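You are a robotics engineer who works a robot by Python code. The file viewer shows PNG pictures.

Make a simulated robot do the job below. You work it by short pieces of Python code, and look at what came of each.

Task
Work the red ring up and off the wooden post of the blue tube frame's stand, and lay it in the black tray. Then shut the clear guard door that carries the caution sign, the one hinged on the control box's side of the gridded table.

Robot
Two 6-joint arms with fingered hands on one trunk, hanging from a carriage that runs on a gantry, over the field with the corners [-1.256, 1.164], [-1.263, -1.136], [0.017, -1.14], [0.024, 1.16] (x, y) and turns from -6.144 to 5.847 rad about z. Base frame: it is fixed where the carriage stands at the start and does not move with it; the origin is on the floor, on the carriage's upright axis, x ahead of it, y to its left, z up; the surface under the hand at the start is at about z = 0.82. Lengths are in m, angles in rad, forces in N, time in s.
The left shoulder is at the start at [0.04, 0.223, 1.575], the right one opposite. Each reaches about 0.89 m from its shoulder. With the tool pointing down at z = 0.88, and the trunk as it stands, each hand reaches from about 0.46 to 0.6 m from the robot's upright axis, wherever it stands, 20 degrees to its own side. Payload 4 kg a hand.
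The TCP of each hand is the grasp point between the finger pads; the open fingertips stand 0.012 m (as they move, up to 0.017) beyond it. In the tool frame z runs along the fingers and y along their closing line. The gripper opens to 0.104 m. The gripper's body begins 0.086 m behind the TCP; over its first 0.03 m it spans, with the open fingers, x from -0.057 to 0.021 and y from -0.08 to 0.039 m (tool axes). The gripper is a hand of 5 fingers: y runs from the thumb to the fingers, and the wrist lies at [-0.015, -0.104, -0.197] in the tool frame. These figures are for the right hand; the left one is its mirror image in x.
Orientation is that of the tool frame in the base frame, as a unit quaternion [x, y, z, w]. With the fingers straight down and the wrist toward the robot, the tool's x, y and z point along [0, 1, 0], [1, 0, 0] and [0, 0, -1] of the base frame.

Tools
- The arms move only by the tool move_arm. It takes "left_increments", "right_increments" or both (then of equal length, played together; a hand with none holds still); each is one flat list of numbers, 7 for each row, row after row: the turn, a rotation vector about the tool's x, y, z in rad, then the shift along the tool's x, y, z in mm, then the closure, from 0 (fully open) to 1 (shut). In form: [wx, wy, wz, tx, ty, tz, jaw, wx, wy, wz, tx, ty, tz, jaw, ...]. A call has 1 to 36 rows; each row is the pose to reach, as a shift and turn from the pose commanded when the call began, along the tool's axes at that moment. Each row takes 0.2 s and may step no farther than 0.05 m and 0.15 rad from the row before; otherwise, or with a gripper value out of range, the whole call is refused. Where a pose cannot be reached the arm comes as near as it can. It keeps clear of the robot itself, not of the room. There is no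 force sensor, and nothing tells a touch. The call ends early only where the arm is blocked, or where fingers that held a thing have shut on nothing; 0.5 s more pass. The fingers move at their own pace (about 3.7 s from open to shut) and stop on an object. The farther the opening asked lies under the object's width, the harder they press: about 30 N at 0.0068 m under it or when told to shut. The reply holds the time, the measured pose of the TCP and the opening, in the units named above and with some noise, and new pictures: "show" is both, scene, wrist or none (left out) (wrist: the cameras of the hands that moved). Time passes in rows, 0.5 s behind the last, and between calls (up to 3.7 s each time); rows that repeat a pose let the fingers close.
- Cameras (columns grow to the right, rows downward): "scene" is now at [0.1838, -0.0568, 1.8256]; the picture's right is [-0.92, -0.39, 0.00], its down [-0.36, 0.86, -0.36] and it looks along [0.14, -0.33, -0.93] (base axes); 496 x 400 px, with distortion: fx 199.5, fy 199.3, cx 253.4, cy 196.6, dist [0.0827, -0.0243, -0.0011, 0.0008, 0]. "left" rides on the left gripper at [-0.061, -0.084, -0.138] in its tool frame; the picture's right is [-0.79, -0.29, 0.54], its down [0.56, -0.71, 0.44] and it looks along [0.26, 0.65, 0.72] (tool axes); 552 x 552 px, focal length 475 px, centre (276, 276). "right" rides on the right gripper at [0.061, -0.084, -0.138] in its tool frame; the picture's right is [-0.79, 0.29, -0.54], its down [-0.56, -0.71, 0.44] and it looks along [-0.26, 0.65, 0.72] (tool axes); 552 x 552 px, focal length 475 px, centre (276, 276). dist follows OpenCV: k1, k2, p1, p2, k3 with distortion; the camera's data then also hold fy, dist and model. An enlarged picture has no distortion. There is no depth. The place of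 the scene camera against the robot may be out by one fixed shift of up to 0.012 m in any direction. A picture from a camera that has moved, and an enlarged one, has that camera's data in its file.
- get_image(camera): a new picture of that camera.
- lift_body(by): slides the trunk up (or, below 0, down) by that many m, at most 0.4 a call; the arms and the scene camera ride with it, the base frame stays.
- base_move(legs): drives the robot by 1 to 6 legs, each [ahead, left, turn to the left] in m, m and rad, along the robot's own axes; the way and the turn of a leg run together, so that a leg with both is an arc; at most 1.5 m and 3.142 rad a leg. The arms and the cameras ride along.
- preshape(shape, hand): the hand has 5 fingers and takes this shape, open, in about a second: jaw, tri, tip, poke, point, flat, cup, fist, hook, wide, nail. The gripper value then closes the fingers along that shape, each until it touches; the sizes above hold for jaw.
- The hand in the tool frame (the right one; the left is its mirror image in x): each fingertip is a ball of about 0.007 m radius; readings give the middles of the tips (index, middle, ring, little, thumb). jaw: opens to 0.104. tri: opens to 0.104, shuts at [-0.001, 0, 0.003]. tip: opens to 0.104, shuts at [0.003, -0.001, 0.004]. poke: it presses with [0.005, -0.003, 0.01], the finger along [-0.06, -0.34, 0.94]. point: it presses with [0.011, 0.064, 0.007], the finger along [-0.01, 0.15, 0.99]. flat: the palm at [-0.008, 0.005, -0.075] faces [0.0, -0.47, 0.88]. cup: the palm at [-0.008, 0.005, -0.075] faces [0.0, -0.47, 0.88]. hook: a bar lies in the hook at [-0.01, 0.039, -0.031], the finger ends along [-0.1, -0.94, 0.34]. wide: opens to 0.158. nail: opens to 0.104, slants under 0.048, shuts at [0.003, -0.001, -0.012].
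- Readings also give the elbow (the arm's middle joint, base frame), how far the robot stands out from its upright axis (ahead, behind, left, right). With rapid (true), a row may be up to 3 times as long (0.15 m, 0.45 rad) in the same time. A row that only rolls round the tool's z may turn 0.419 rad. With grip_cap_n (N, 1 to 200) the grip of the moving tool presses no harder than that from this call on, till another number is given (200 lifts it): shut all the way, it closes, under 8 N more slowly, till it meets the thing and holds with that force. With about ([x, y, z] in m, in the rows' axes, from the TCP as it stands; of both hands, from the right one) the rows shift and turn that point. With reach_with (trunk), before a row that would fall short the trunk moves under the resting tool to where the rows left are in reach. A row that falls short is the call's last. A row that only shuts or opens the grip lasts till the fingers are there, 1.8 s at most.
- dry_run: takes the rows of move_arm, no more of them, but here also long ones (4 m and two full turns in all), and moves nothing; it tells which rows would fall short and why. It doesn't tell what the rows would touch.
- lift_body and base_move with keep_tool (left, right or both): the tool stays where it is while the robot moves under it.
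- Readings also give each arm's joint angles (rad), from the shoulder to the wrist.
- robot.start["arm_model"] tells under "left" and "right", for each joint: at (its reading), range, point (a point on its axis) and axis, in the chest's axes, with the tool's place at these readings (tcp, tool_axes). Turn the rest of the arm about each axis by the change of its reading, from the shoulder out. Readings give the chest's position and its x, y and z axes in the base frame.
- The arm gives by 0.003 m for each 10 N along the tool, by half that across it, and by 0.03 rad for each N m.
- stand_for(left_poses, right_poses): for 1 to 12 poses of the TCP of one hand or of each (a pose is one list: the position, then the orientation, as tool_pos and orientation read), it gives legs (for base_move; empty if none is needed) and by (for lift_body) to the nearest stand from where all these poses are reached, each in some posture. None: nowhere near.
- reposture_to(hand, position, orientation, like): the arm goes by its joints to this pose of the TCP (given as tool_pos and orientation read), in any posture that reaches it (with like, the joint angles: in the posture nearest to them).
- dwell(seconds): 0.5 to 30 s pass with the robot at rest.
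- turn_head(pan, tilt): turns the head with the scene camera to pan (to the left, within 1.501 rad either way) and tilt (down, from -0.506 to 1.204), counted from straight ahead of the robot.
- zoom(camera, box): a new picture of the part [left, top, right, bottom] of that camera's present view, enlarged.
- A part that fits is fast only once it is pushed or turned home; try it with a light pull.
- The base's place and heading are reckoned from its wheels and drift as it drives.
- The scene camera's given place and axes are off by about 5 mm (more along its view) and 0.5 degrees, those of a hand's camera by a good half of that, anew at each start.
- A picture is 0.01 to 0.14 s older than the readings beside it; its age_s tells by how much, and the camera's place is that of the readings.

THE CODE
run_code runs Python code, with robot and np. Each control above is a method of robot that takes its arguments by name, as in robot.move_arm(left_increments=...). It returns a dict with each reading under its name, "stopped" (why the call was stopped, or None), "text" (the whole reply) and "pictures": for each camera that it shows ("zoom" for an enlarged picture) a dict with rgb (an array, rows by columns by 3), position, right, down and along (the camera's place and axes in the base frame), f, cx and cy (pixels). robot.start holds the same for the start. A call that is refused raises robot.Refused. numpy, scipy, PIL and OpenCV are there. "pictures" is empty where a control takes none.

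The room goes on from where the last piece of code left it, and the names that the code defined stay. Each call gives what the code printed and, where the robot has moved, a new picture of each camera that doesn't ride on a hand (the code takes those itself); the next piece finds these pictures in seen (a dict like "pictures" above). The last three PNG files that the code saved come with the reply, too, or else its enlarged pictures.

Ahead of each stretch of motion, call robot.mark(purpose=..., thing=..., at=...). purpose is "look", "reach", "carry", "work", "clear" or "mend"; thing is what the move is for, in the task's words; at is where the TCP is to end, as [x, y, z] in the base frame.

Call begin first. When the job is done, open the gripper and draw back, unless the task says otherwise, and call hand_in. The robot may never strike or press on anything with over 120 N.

Request:
begin()

```text
The code runs in /workdir/runs/start0.
t: 0.0
left_tool_pos: [0.5929, 0.4253, 1.2245]
left_orientation: [0.707, 0.707, 0.0, 0.0]
left_width: 0.1038
left_shape: jaw
left_fingertips: [[-0.0113, 0.0578, 0.0035], [0.01, 0.0593, 0.0039], [0.0311, 0.0591, 0.0002], [0.0548, 0.0547, -0.0177], [0.0001, -0.0594, 0.0017]]
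left_joint angles: [0.438, 0.438, 0.0, 1.607, 0.435, -1.396, 0.016]
left_elbow: [0.2, 0.3676, 1.3096]
right_tool_pos: [0.3101, -0.3258, 1.1759]
right_orientation: [0.707, 0.707, 0.0, 0.0]
right_width: 0.1037
right_shape: jaw
right_fingertips: [[0.0108, 0.0593, 0.0021], [-0.0107, 0.0594, 0.0043], [-0.0313, 0.0592, 0.0005], [-0.0545, 0.0554, -0.0183], [0.0001, -0.0591, 0.0026]]
right_joint angles: [-0.609, 0.567, 0.0, 2.491, 0.182, -1.194, 0.476]
right_elbow: [-0.1016, -0.4076, 1.3169]
trunk travel left (down, up): [-0.748, 0.052]
robot x, y, heading: [0.0013, 0.0019, -0.001]
stands out: [0.668, 0.175, 0.487, 0.482]
chest position: [0.0003, 0.0015, 1.5749]
chest axes: [[1.0, 0.0, 0.0], [0.0, 1.0, 0.0], [0.0, 0.0, 1.0]]
head pan, tilt: [-1.173, 1.201]
at 0 s; pictures: scene
```

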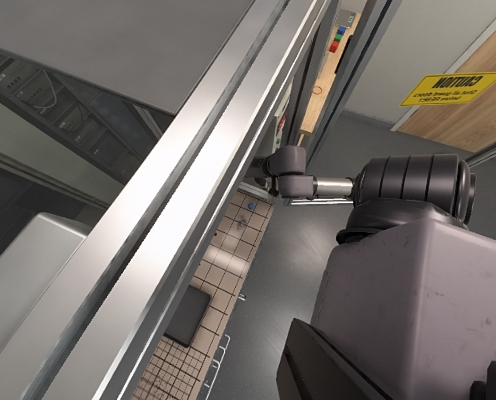

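```python
import json
print({k:v for k,v in robot.start.items() if k not in('pictures','text')})
from PIL import Image
def save(p,name,scale=1):
    im=Image.fromarray(np.asarray(p['rgb']).astype('uint8'))
    if scale!=1: im=im.resize((int(im.width*scale),int(im.height*scale)),Image.LANCZOS)
    im.save(name)
for c in ['scene','left','right']:
    r=robot.get_image(camera=c)
    p=r['pictures'][c]
    print(c,{k:v for k,v in p.items() if k!='rgb'})
    save(p,c+'.png',2 if c=='scene' else 1.5)
```

```text
{'stopped': None, 't': 0.0, 'left_tool_pos': [0.5929, 0.4253, 1.2245], 'left_orientation': [0.707, 0.707, 0.0, 0.0], 'left_width': 0.1038, 'left_shape': 'jaw', 'left_fingertips': [[-0.0113, 0.0578, 0.0035], [0.01, 0.0593, 0.0039], [0.0311, 0.0591, 0.0002], [0.0548, 0.0547, -0.0177], [0.0001, -0.0594, 0.0017]], 'left_joint angles': [0.438, 0.438, 0.0, 1.607, 0.435, -1.396, 0.016], 'left_elbow': [0.2, 0.3676, 1.3096], 'right_tool_pos': [0.3101, -0.3258, 1.1759], 'right_orientation': [0.707, 0.707, 0.0, 0.0], 'right_width': 0.1037, 'right_shape': 'jaw', 'right_fingertips': [[0.0108, 0.0593, 0.0021], [-0.0107, 0.0594, 0.0043], [-0.0313, 0.0592, 0.0005], [-0.0545, 0.0554, -0.0183], [0.0001, -0.0591, 0.0026]], 'right_joint angles': [-0.609, 0.567, 0.0, 2.491, 0.182, -1.194, 0.476], 'right_elbow': [-0.1016, -0.4076, 1.3169], 'trunk travel left (down, up)': [-0.748, 0.052], 'robot x, y, heading': [0.0013, 0.0019, -0.001], 'stands out': [0.668, 0.175, 0.487, 0.482], 'chest position': [0.0003, 0.0015, 1.5749], 'chest axes': [[1.0, 0.0, 0.0], [0.0, 1.0, 0.0], [0.0, 0.0, 1.0]], 'head pan, tilt': [-1.173, 1.201], 'arm_model': {'left': {'at': [0.43755, 0.43843, 0.0, 1.60727, 0.43529, -1.39557, 0.01571], 'range': [[-1.15192, 2.96706], [-0.40143, 2.56563], [0.0, 0.0], [0.03491, 2.51327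], [-2.86234, 2.86234], [-2.00713, 2.00713], [-3.00197, 3.00197]], 'point': [[0.04, 0.1524, 0.0], [0.04, 0.223, 0.0], [0.0796, 0.2668, -0.0847], [0.1994, 0.3691, -0.2694], [0.3001, 0.3804, -0.2489], [0.4881, 0.4397, -0.1531], [0.5212, 0.4397, -0.1971]], 'axis': [[0.0, -1.0, 0.0], [0.9058, 0.0, 0.4237], [0.0, 0.0, 0.0], [0.1798, -0.9054, -0.3845], [-0.8912, 0.0155, -0.4533], [-0.0125, -0.9999, -0.0095], [-0.6019, 0.0, 0.7986]], 'slides': [False, False, False, False, False, False, False], 'tcp': [0.5925, 0.4247, -0.3504], 'tool_axes': [[0.0, 1.0, 0.0], [1.0, 0.0, 0.0001], [0.0001, 0.0, -1.0]]}, 'right': {'at': [-0.6086, 0.56636, 0.0, 2.49006, 0.18082, -1.19468, 0.4763], 'range': [[-1.15192, 2.96706], [-0.40143, 2.56563], [0.0, 0.0], [0.03491, 2.51327], [-2.86234, 2.86234], [-2.00713, 2.00713], [-3.00197, 3.00197]], 'point': [[0.04, -0.1523, 0.0], [0.04, -0.223, 0.0], [-0.0098, -0.2784, -0.0715], [-0.1012, -0.4077, -0.2555], [-0.0032, -0.3753, -0.2619], [0.2048, -0.3413, -0.2018], [0.2379, -0.3413, -0.2457]], 'axis': [[0.0, -1.0, 0.0], [-0.8204, 0.0, 0.5717], [0.0, 0.0, 0.0], [0.3068, -0.8438, 0.4403], [0.8812, 0.4267, 0.2037], [0.3665, -0.8886, 0.2758], [0.6015, 0.0002, -0.7988]], 'slides': [False, False, False, False, False, False, False], 'tcp': [0.3092, -0.3263, -0.3991], 'tool_axes': [[-0.0002, 1.0, 0.0], [1.0, 0.0002, -0.0003], [-0.0003, 0.0, -1.0]]}}}
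scene {'position': array([ 0.1838, -0.0568,  1.8256]), 'right': array([-0.922 , -0.3873,  0.    ]), 'down': array([-0.361 ,  0.8593, -0.3624]), 'along': array([ 0.1403, -0.3341, -0.932 ]), 'f': 199.5, 'cx': 253.4, 'cy': 196.6, 'fy': 199.3, 'dist': array([ 0.0827, -0.0243, -0.0011,  0.0008,  0.    ]), 'model': 'radial', 'age_s': 0.041}
left {'position': array([0.5097, 0.3634, 1.3622]), 'right': array([-0.2898, -0.7877, -0.5437]), 'down': array([-0.706 ,  0.5594, -0.4342]), 'along': array([ 0.6461,  0.258 , -0.7183]), 'f': 474.8, 'cx': 276.0, 'cy': 276.0, 'age_s': 0.045}
right {'position': array([ 0.2251, -0.2657,  1.3147]), 'right': array([ 0.2881, -0.7893,  0.5422]), 'down': array([-0.7066, -0.5573, -0.436 ]), 'along': array([ 0.6463, -0.2575, -0.7182]), 'f': 474.8, 'cx': 276.0, 'cy': 276.0, 'age_s': 0.042}
at 0 s; pictures: scene.png, left.png, right.png
```

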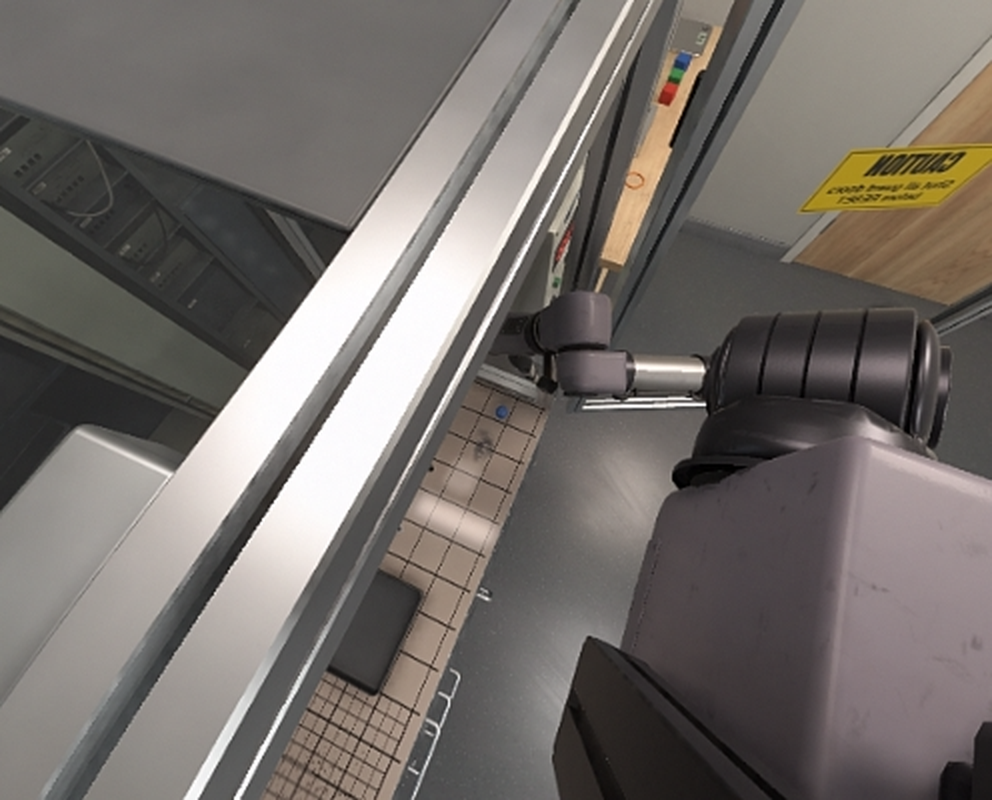

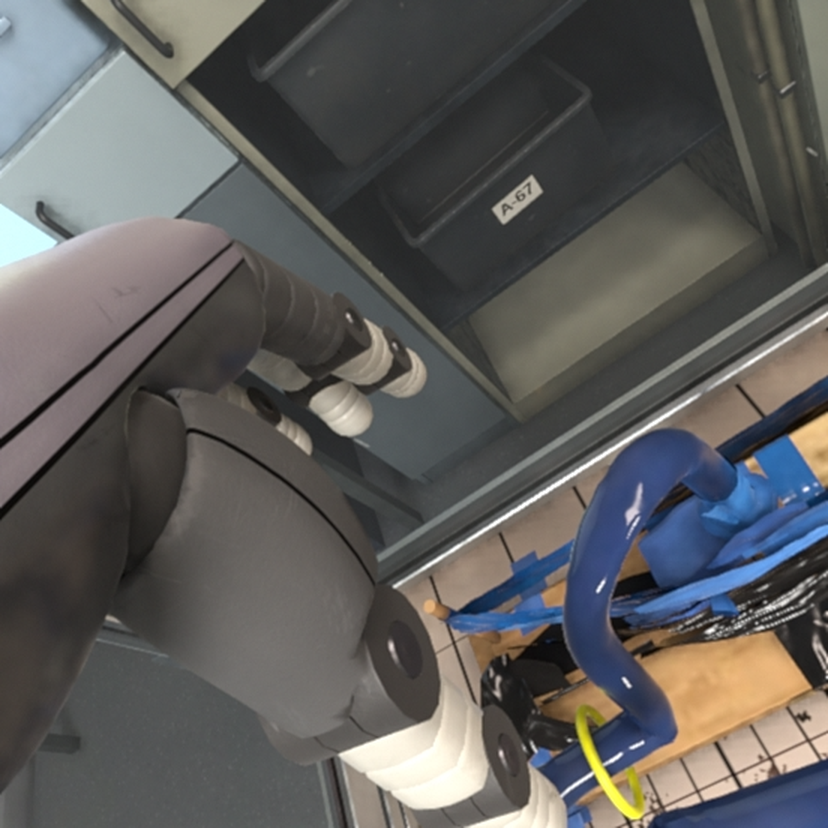

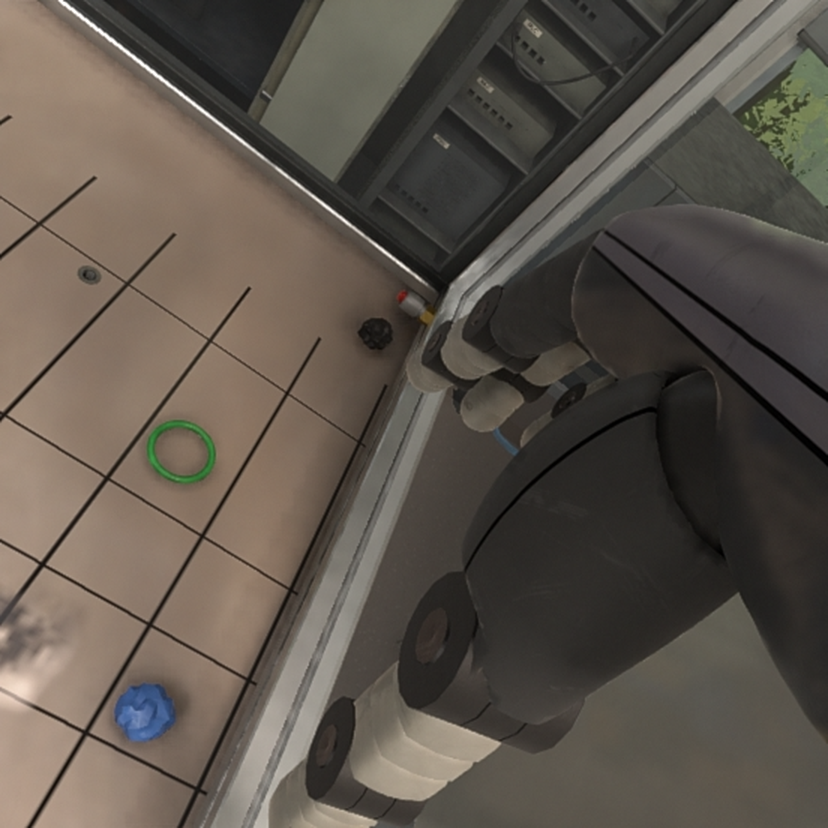

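```python
robot.mark(purpose="look", thing="gridded table with the blue tube frame", at=[0.5929,0.4253,1.2245])
r=robot.turn_head(pan=0.25,tilt=1.0)
print(r['text'])
p=r['pictures']['scene']; print({k:v for k,v in p.items() if k!='rgb'})
save(p,'scene.png',2)
```

```text
t: 1.9
left_tool_pos: [0.5929, 0.4253, 1.2245]
left_orientation: [0.707, 0.707, 0.0, 0.0]
left_width: 0.1038
left_shape: jaw
left_fingertips: [[-0.0113, 0.0578, 0.0035], [0.01, 0.0593, 0.0039], [0.0311, 0.0591, 0.0002], [0.0548, 0.0547, -0.0177], [0.0001, -0.0594, 0.0017]]
left_joint angles: [0.438, 0.438, 0.0, 1.607, 0.435, -1.396, 0.016]
left_elbow: [0.2, 0.3676, 1.3096]
right_tool_pos: [0.3101, -0.3258, 1.1759]
right_orientation: [0.707, 0.707, 0.0, 0.0]
right_width: 0.1037
right_shape: jaw
right_fingertips: [[0.0108, 0.0593, 0.0021], [-0.0107, 0.0594, 0.0043], [-0.0313, 0.0592, 0.0005], [-0.0545, 0.0554, -0.0183], [0.0001, -0.0591, 0.0026]]
right_joint angles: [-0.609, 0.567, 0.0, 2.491, 0.182, -1.194, 0.476]
right_elbow: [-0.1016, -0.4076, 1.3169]
trunk travel left (down, up): [-0.748, 0.052]
robot x, y, heading: [0.0013, 0.0019, -0.001]
stands out: [0.668, 0.175, 0.487, 0.482]
chest position: [0.0003, 0.0015, 1.5749]
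chest axes: [[1.0, 0.0, 0.0], [0.0, 1.0, 0.0], [0.0, 0.0, 1.0]]
head pan, tilt: [0.248, 1.0]
{'position': array([0.2357, 0.0191, 1.8397]), 'right': array([ 0.2451, -0.9695,  0.    ]), 'down': array([-0.8156, -0.2062, -0.5406]), 'along': array([ 0.5241,  0.1325, -0.8413]), 'f': 199.5, 'cx': 253.4, 'cy': 196.6, 'fy': 199.3, 'dist': array([ 0.0827, -0.0243, -0.0011,  0.0008,  0.    ]), 'model': 'radial', 'age_s': 0.031}
at 2 s; pictures: scene, scene.png
```

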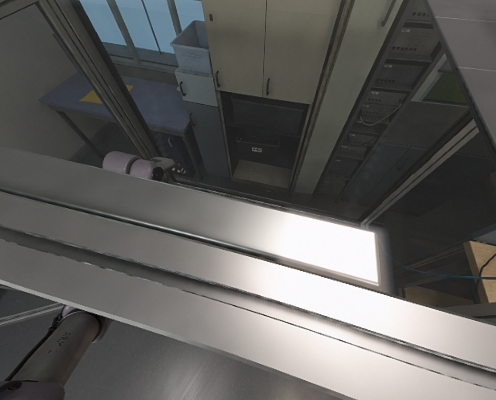

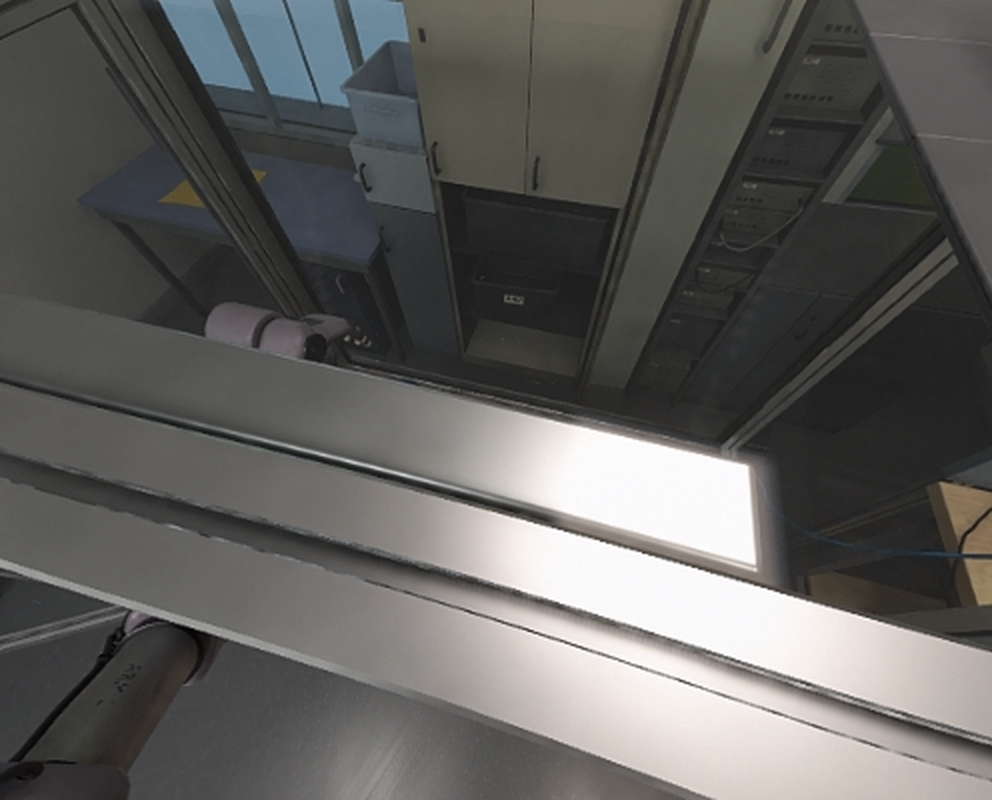

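```python
import cv2
from scipy.spatial.transform import Rotation as Rot
np.set_printoptions(precision=4,suppress=True)
P0=robot.start['pictures']['scene']; P1=p
def Kmat(p): return np.array([[p['f'],0,p['cx']],[0,p.get('fy',p['f']),p['cy']],[0,0,1.]])
def ray(p,u,v):
    if p.get('dist') is not None:
        x,y=cv2.undistortPointsIter(np.array([[[u,v]]],float),Kmat(p),np.array(p['dist'],float),None,None,(3,100,1e-9))[0,0]
    else:
        x=(u-p['cx'])/p['f']; y=(v-p['cy'])/p.get('fy',p['f'])
    d=x*np.array(p['right'])+y*np.array(p['down'])+np.array(p['along'])
    return np.array(p['position'],float),d/np.linalg.norm(d)
def onplane(p,u,v,val,ax=2):
    o,d=ray(p,u,v); return o+d*(val-o[ax])/d[ax]
def proj(p,X):
    X=np.atleast_2d(X)-np.array(p['position']); c=np.stack([X@p['right'],X@p['down'],X@p['along']],1)
    uv,_=cv2.projectPoints(c,np.zeros(3),np.zeros(3),Kmat(p),np.array(p['dist'],float) if p.get('dist') is not None else np.zeros(5))
    return uv[:,0]
def tri(*obs):
    A=np.zeros((3,3));b=np.zeros(3);R=[]
    for p,u,v in obs:
        o,d=ray(p,u,v);M=np.eye(3)-np.outer(d,d);A+=M;b+=M@o;R.append((o,M))
    X=np.linalg.solve(A,b); return X,[round(float(np.linalg.norm(M@(X-o))),4) for o,M in R]
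def xz(o1,o2):
    (a,d),(b,e)=ray(*o1),ray(*o2)
    t=np.linalg.solve(np.array([[d[0],-e[0]],[d[2],-e[2]]]),(b-a)[[0,2]])
    return a+t[0]*d
print('beam near edge',xz((P0,175,262),(P1,250,352)))
print('beam groove',xz((P0,150,219),(P1,250,303)))
print('beam far',xz((P0,175,116),(P1,250,255)))
L0=robot.get_image(camera='left')['pictures']['left']; R0=robot.get_image(camera='right')['pictures']['right']
print('table front edge',onplane(P0,275,203,.82),onplane(P0,200,398,.82))
print('tray',onplane(P0,211,295,.83),onplane(P0,189,347,.83))
print('ball',onplane(P0,251,206,.835),onplane(R0,97,475,.835),tri((P0,251,206),(R0,97,475)))
print('far right corner',onplane(R0,292,195,.82),'right edge',onplane(R0,130,550,.82))
print('green ring',onplane(R0,121,301,.823),onplane(R0,99,301,.823),onplane(R0,144,301,.823))
for uv in [(290,202),(350,201),(400,106),(425,75),(470,167),(495,150)]: print(uv,ray(P0,*uv)[1],onplane(P0,*uv,.85))
```

```text
beam near edge [ 0.2259 -0.0465  1.7093]
beam groove [ 0.2456 -0.0614  1.7202]
beam far [ 0.2698 -0.1276  1.7192]
table front edge [ 0.2147 -0.4281  0.82  ] [0.2064 0.4055 0.82  ]
tray [0.3256 0.0897 0.83  ] [0.321 0.285 0.83 ]
ball [ 0.324  -0.3583  0.835 ] [ 0.3299 -0.3497  0.835 ] (array([ 0.3144, -0.3373,  0.9046]), [0.0003, 0.0003])
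far right corner [ 0.8391 -0.4152  0.82  ] right edge [ 0.2904 -0.4121  0.82  ]
green ring [ 0.5009 -0.2813  0.823 ] [ 0.4866 -0.2618  0.823 ] [ 0.5167 -0.3029  0.823 ]
(290, 202) [-0.0374 -0.3753 -0.9261] [ 0.1444 -0.4522  0.85  ]
(350, 201) [-0.2762 -0.4509 -0.8487] [-0.1337 -0.5751  0.85  ]
(400, 106) [-0.2699 -0.7547 -0.5979] [-0.2566 -1.2883  0.85  ]
(425, 75) [-0.2835 -0.8099 -0.5136] [-0.3546 -1.5952  0.85  ]
(470, 167) [-0.5231 -0.5911 -0.614 ] [-0.6473 -0.9959  0.85  ]
(495, 150) [-0.5405 -0.6286 -0.5592] [-0.759  -1.1534  0.85  ]
at 2 s; pictures: none, as the robot has not moved
```

```python
print(robot.dry_run(left_increments=[0,0,0,0,120,0,0, 0,0,0,0,120,-100,0, 0,0,0,0,120,-200,0])['text'])
print(robot.dry_run(right_increments=[0,0,0,0,0,-100,0, 0,0,0,0,0,-200,0])['text'])
for uv in [(0,322),(60,307)]: print(uv,onplane(P1,*uv,.85))
r=robot.zoom(camera='left',box=[250,276,552,552]); save(r['pictures']['zoom'],'z.png'); print({k:v for k,v in r['pictures']['zoom'].items() if k!='rgb'}, r['pictures']['zoom']['rgb'].shape)
LZ0=r['pictures']['zoom']
```

```text
every row is in reach
left fingertips at the last pose, as now bent (base frame): [[0.771, 0.414, 1.422], [0.772, 0.435, 1.421], [0.772, 0.456, 1.425], [0.768, 0.48, 1.443], [0.654, 0.425, 1.423]]
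right hand would fall short: row 1, 2 (row 1: joint 3 at its end (1 is at the shoulder); short by 0.092 m and 0.0 rad; the last pose is in reach with the trunk moved by -0.2 m; with reach_with the robot looks for a place from which the rows are in reach)
right fingertips at the last pose, as now bent (base frame): [[0.367, -0.315, 1.373], [0.368, -0.336, 1.372], [0.368, -0.357, 1.376], [0.364, -0.381, 1.394], [0.25, -0.326, 1.374]]
(0, 322) [0.0222 1.0129 0.85  ]
(60, 307) [0.1232 0.8221 0.85  ]
{'position': array([0.5097, 0.3634, 1.3622]), 'right': array([-0.2898, -0.7877, -0.5437]), 'down': array([-0.706 ,  0.5594, -0.4343]), 'along': array([ 0.6462,  0.258 , -0.7183]), 'f': 867.9, 'cx': 47.5, 'cy': 47.5, 'age_s': 0.034} (552, 552, 3)
at 2 s; pictures: scene, z.png
```

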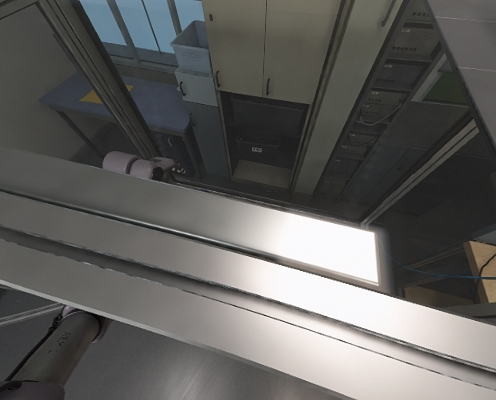

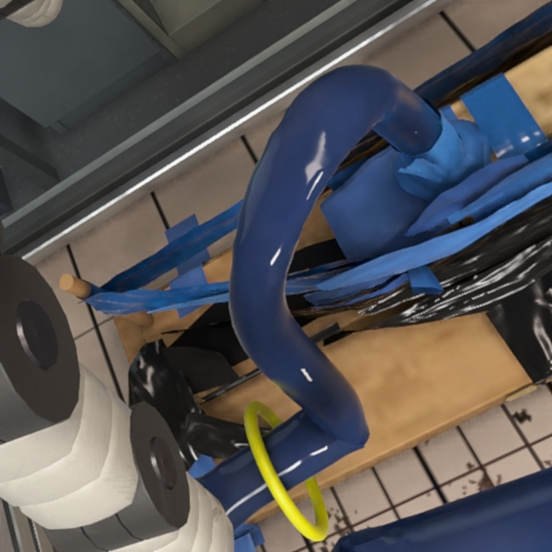

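```python
def st(r,keys=('t','stopped','left_tool_pos','left_orientation','left_width','left_joint angles','left_elbow','right_tool_pos','right_orientation','right_width','right_joint angles','right_elbow','robot x, y, heading','chest position','stands out','head pan, tilt')):
    global S
    S=r
    for k in keys: print(k,':',r.get(k))
robot.mark(purpose="look", thing="red ring on the wooden post", at=[0.5929,0.4253,1.2245])
r=robot.base_move(legs=[[-0.12,0,0]],keep_tool='both'); st(r)
P2=r['pictures']['scene']; print(P2['position']); save(P2,'scene.png',2)
print(robot.dry_run(right_increments=[0,0,0,0,0,-100,0, 0,0,0,0,0,-220,0],left_increments=[0,0,0,0,0,-100,0, 0,0,0,0,0,-220,0])['text'])
```

```text
t : 5.0
stopped : None
left_tool_pos : [0.5942, 0.4222, 1.2255]
left_orientation : [0.708, 0.706, 0.0, 0.0]
left_width : 0.1038
left_joint angles : [0.888, 0.279, 0.0, 0.89, 0.297, -1.159, -0.19]
left_elbow : [0.1995, 0.3164, 1.3925]
right_tool_pos : [0.3099, -0.3268, 1.1768]
right_orientation : [0.708, 0.707, 0.0, 0.0]
right_width : 0.1037
right_joint angles : [-0.11, 0.311, 0.0, 2.204, 0.227, -1.428, 0.183]
right_elbow : [-0.0867, -0.3254, 1.2457]
robot x, y, heading : [-0.1227, 0.0039, -0.002]
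chest position : [-0.1193, -0.0002, 1.5754]
stands out : [0.789, 0.094, 0.487, 0.392]
head pan, tilt : [0.248, 1.0]
[0.1165 0.0188 1.8397]
right hand would fall short: row 2 (row 2: joint 3, 5 at its end (1 is at the shoulder); short by 0.011 m and 0.0 rad; another posture of the arm reaches the last pose; with reach_with the robot looks for a place from which the rows are in reach)
left fingertips at the last pose, as now bent (base frame): [[0.652, 0.412, 1.442], [0.653, 0.433, 1.441], [0.653, 0.454, 1.445], [0.649, 0.478, 1.463], [0.535, 0.423, 1.443]]
right fingertips at the last pose, as now bent (base frame): [[0.368, -0.316, 1.393], [0.369, -0.337, 1.392], [0.369, -0.358, 1.396], [0.365, -0.382, 1.414], [0.251, -0.327, 1.394]]
at 5 s; pictures: scene, scene.png
```

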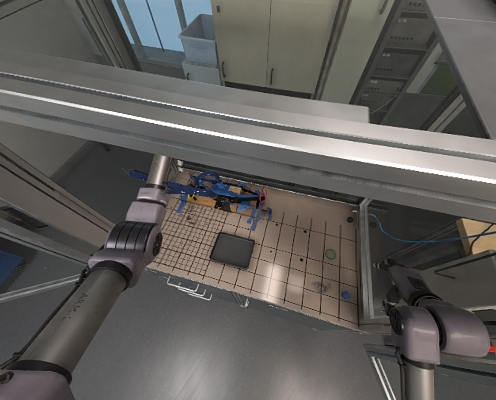

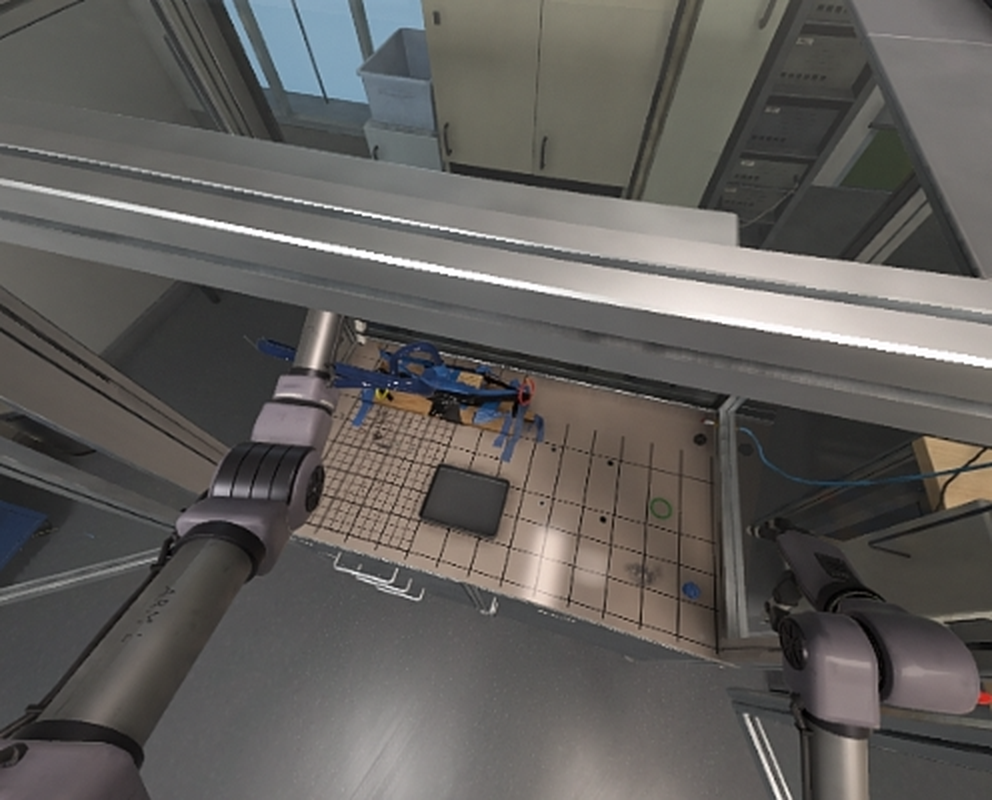

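```python
def zoom(cam,box,name=None,scale=2):
    p=robot.zoom(camera=cam,box=[int(b) for b in box])['pictures']['zoom']
    if name: save(p,name,scale)
    return p
ZA=zoom('scene',[228,168,298,238],'za.png')
ZB=zoom('scene',[120,140,290,280],'zb.png')
ZT=zoom('scene',[198,215,268,285],'zt.png')
print(ZA['rgb'].shape,{k:v for k,v in ZA.items() if k!='rgb'})
```

```text
(394, 496, 3) {'position': array([0.1165, 0.0188, 1.8397]), 'right': array([ 0.2437, -0.9699,  0.    ]), 'down': array([-0.8158, -0.205 , -0.5407]), 'along': array([ 0.5244,  0.1318, -0.8412]), 'f': 1126.4, 'cx': 194.2, 'cy': 161.0, 'age_s': 0.041}
at 5 s; pictures: za.png, zb.png, zt.png
```

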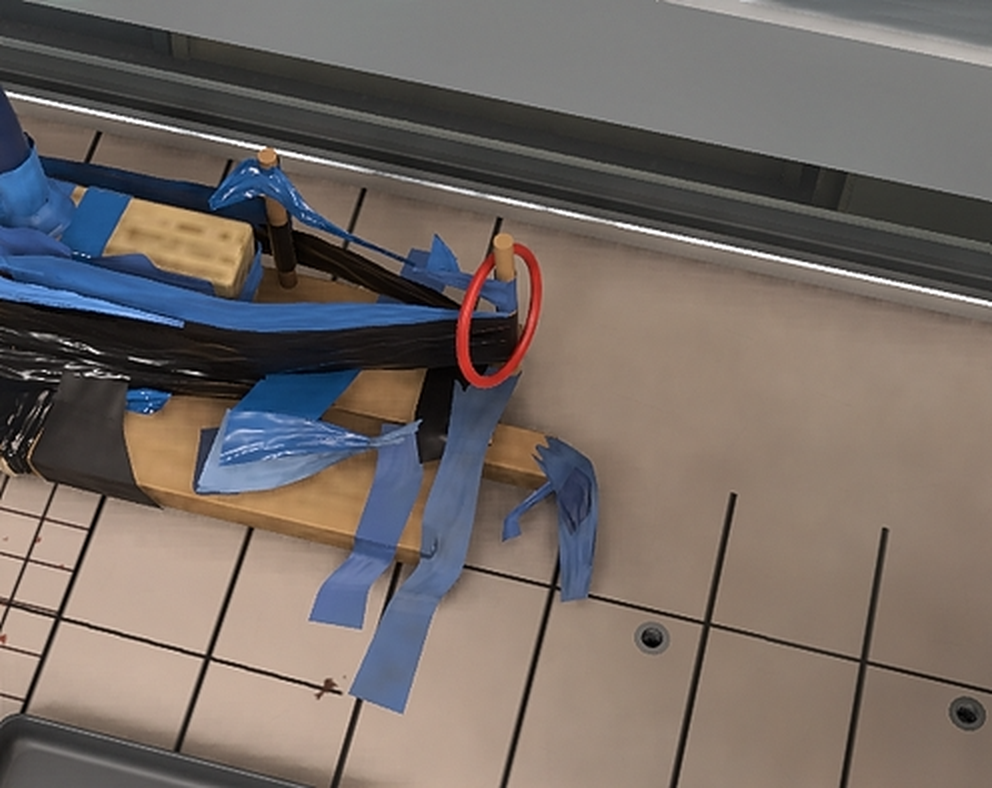

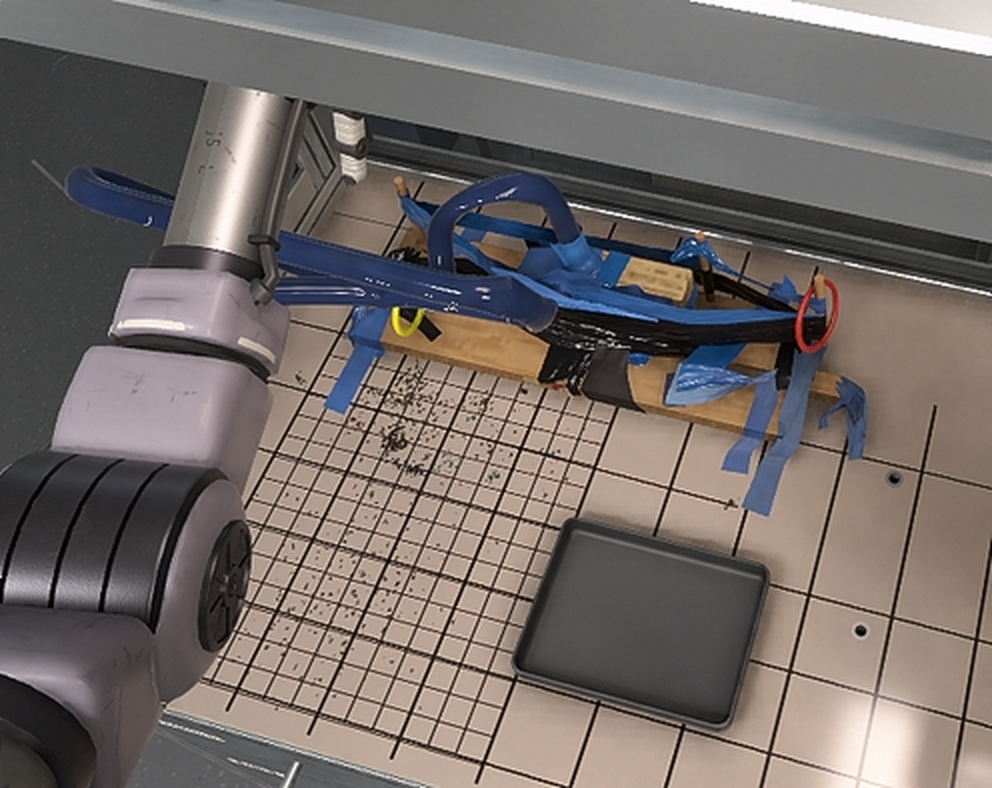

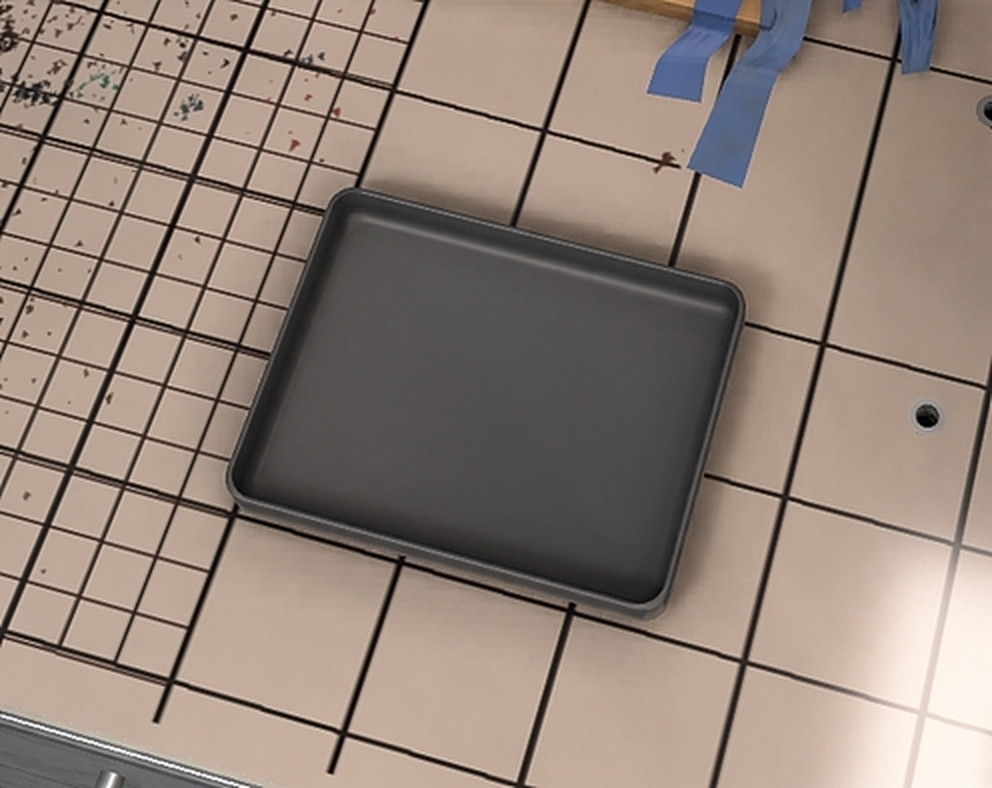

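```python
ZC=zoom('scene',[340,250,496,400])
ZA2=zoom('scene',[243,178,283,212])
r=robot.lift_body(by=-0.19,keep_tool='both'); st(r)
P3=robot.get_image(camera='scene')['pictures']['scene']; print(P3['position'])
X=onplane(ZA,250,157,0.95); uv=proj(P3,X)[0]; print(X,uv)
ZD=zoom('scene',[uv[0]-35,uv[1]-30,uv[0]+35,uv[1]+35],'zd.png')
ZE=zoom('scene',[110,110,290,260],'ze.png')
save(P3,'scene.png',2)
```

```text
t : 8.4
stopped : None
left_tool_pos : [0.5942, 0.4238, 1.2255]
left_orientation : [0.708, 0.706, 0.0, 0.0]
left_width : 0.1038
left_joint angles : [1.138, 0.297, 0.0, 1.037, 0.262, -1.548, -0.15]
left_elbow : [0.2325, 0.3235, 1.2733]
right_tool_pos : [0.31, -0.3274, 1.1769]
right_orientation : [0.708, 0.707, 0.0, 0.0]
right_width : 0.1037
right_joint angles : [0.284, 0.555, 0.0, 2.482, 0.571, -1.995, 0.475]
right_elbow : [0.0313, -0.4053, 1.1122]
robot x, y, heading : [-0.1227, 0.0039, -0.002]
chest position : [-0.1192, 0.0002, 1.3851]
stands out : [0.788, 0.094, 0.487, 0.479]
head pan, tilt : [0.248, 1.0]
[0.1164 0.0188 1.6497]
[0.6883 0.1084 0.95  ] [265.0604 172.9333]
at 8 s; pictures: scene, zd.png, ze.png, scene.png
```

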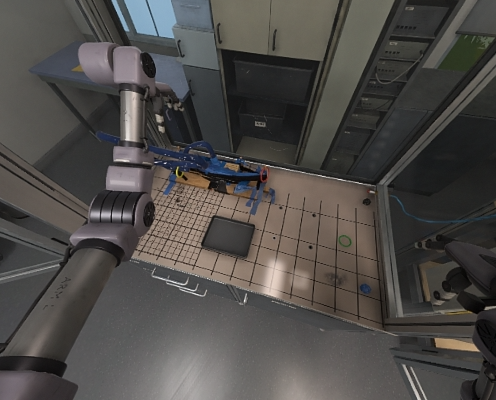

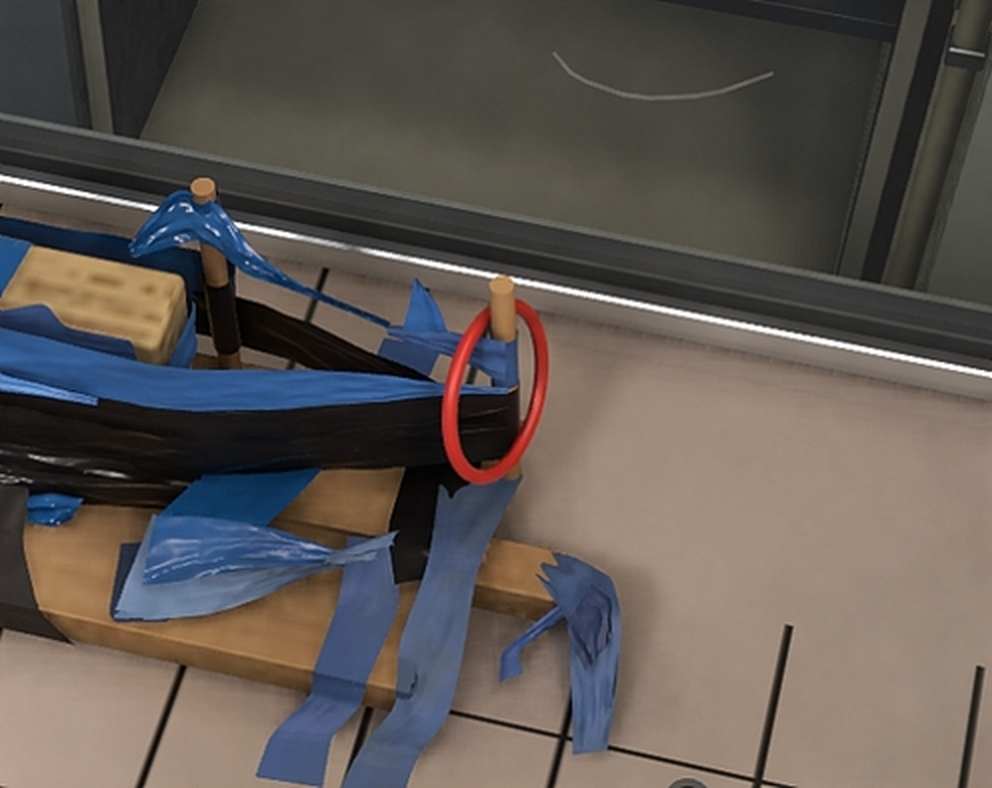

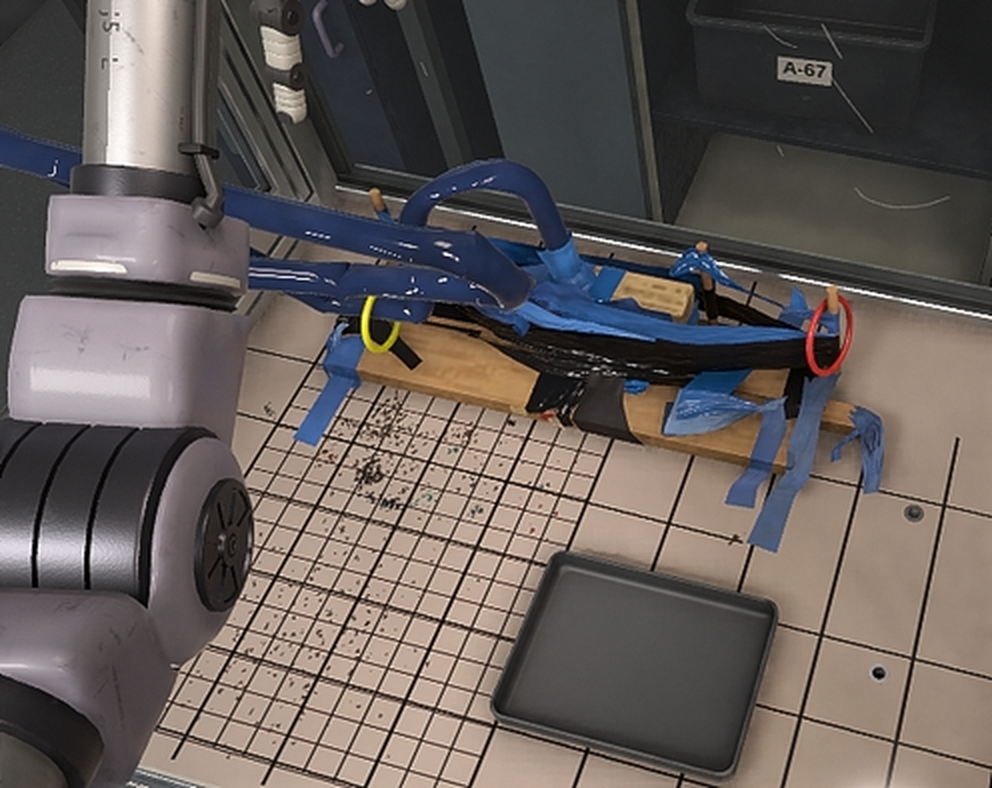

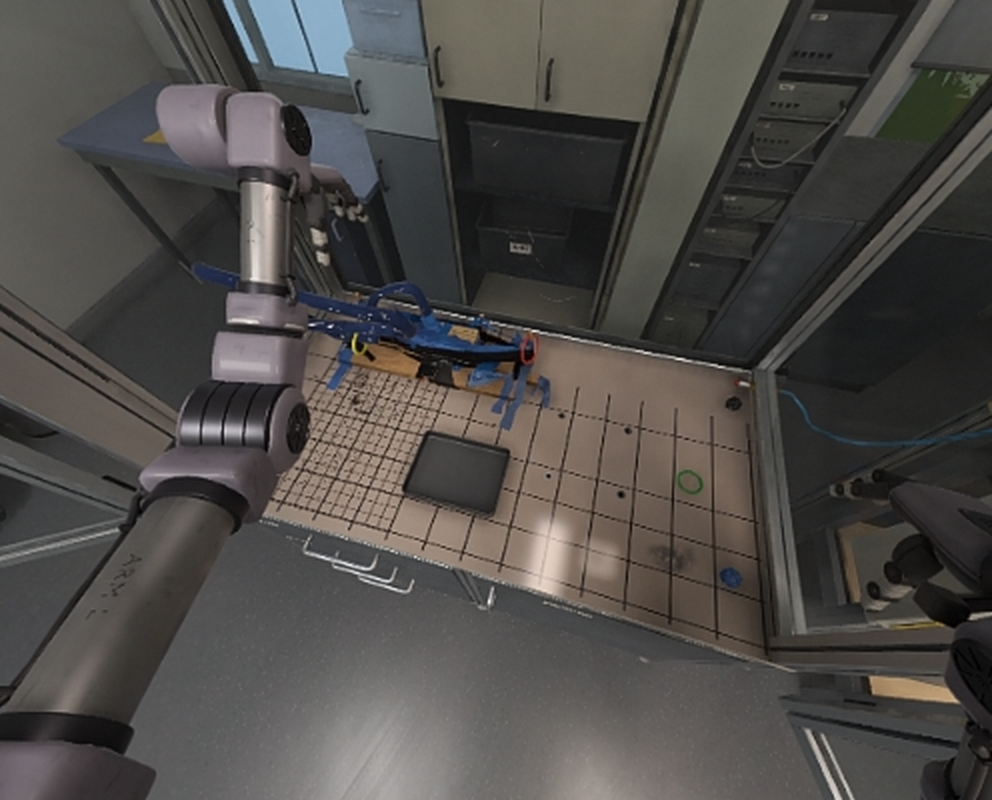

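```python
def t2(*obs): return tri(*[(p,u/2-0.25,v/2-0.25) for p,u,v in obs])
print('post top',t2((ZA,503,241),(ZD,501.5,286)))
print('post2 top',t2((ZA,267,156),(ZD,203,186)))
print('tape top on post',t2((ZA,506,280),(ZD,504,341)))
print('band top on post',t2((ZA,510,312),(ZD,510,390)))
print('post bottom',t2((ZA,514,374),(ZD,514,478)))
print('gridline end',t2((ZA,733,493),(ZD,789.5,626)), t2((ZA,885,528),(ZD,977.5,667)))
print('tape corner',t2((ZA,309,621),(ZD,257,776)))
print('tray',t2((ZT,338,190),(ZE,555,553)),t2((ZT,741,288),(ZE,775,603)),t2((ZT,660,608),(ZE,730,774)),t2((ZT,230,493),(ZE,493,712)))
from scipy.optimize import least_squares
from scipy import ndimage as ndi
def redmask(p):
    a=p['rgb'].astype(float); return (a[...,0]>1.9*a[...,1])&(a[...,0]>1.9*a[...,2])&(a[...,0]>70)
def ringpix(p):
    m=redmask(p); m=ndi.binary_closing(m,iterations=1); lab,n=ndi.label(m); sz=ndi.sum(m,lab,range(1,n+1))
    keep=[i+1 for i,s in enumerate(sz) if s>0.08*sz.max()]
    m=np.isin(lab,keep); v,u=np.nonzero(m); return np.stack([u,v],1).astype(float)
def circ(q,n=240):
    c=q[:3]; nn=np.array([np.sin(q[3])*np.cos(q[4]),np.sin(q[3])*np.sin(q[4]),np.cos(q[3])])
    a=np.cross(nn,[0,0,1]);a/=np.linalg.norm(a);b=np.cross(a,nn)
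    t=np.linspace(0,2*np.pi,n,endpoint=False)
    return c+q[5]*(np.outer(np.cos(t),a)+np.outer(np.sin(t),b)),nn
from scipy.spatial import cKDTree
def fit(views,q0):
    pix=[ringpix(p) for p in views]
    def res(q):
        C,_=circ(q,1500); return np.concatenate([cKDTree(proj(p,C)).query(px)[0] for p,px in zip(views,pix)])
    s=least_squares(res,q0,x_scale=[.01,.01,.01,.3,.3,.01],diff_step=1e-4); return s.x,np.sqrt(np.mean(s.fun**2))
for th,ph in [(1,-1.57),(1,1.57),(1,-2.2),(1,2.2),(1,-1),(1,1)]:
    q,e=fit([ZA,ZD],[0.68,0.108,0.95,th,ph,0.03]); print(q,circ(q)[1],e)
save(ZA2,'za2.png',2)
ZD2=zoom('scene',[251,160,279,186],'zd2.png')
```

```text
post top (array([0.7276, 0.116 , 0.9531]), [0.0001, 0.0001])
post2 top (array([0.7472, 0.2388, 0.9555]), [0.0001, 0.0001])
tape top on post (array([0.723 , 0.1125, 0.9274]), [0.0001, 0.0001])
band top on post (array([0.7272, 0.1095, 0.8936]), [0.0002, 0.0002])
post bottom (array([0.7233, 0.1042, 0.8424]), [0.0002, 0.0002])
gridline end (array([ 0.6974, -0.0186,  0.8146]), [0.0004, 0.0004]) (array([ 0.6975, -0.0969,  0.8126]), [0.0003, 0.0003])
tape corner (array([0.5713, 0.1736, 0.8216]), [0.0003, 0.0003])
tray (array([0.4822, 0.3005, 0.8333]), [0.0002, 0.0002]) (array([0.4774, 0.1039, 0.8455]), [0.0005, 0.0005]) (array([0.332 , 0.1027, 0.8484]), [0.0004, 0.0004]) (array([0.3353, 0.2969, 0.8399]), [0.0003, 0.0003])
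[ 0.7195  0.1135  0.9009  1.2673 -1.858   0.0345] [-0.2703 -0.9152  0.2989] 1.9749248138467284
[0.7212 0.1148 0.8987 1.0808 1.9376 0.0346] [-0.3164  0.8236  0.4706] 2.1435222151586766
[ 0.7195  0.1135  0.9009  1.2673 -1.858   0.0345] [-0.2703 -0.9152  0.2989] 1.9749249631337404
[0.7212 0.1148 0.8987 1.0808 1.9376 0.0346] [-0.3164  0.8236  0.4706] 2.143522198831727
[ 0.7195  0.1135  0.9009  1.2673 -1.858  -0.0345] [-0.2703 -0.9152  0.2989] 1.974925007686651
[0.7212 0.1148 0.8987 1.0808 1.9376 0.0346] [-0.3164  0.8236  0.4706] 2.143522235889702
at 8 s; pictures: za2.png, zd2.png
```

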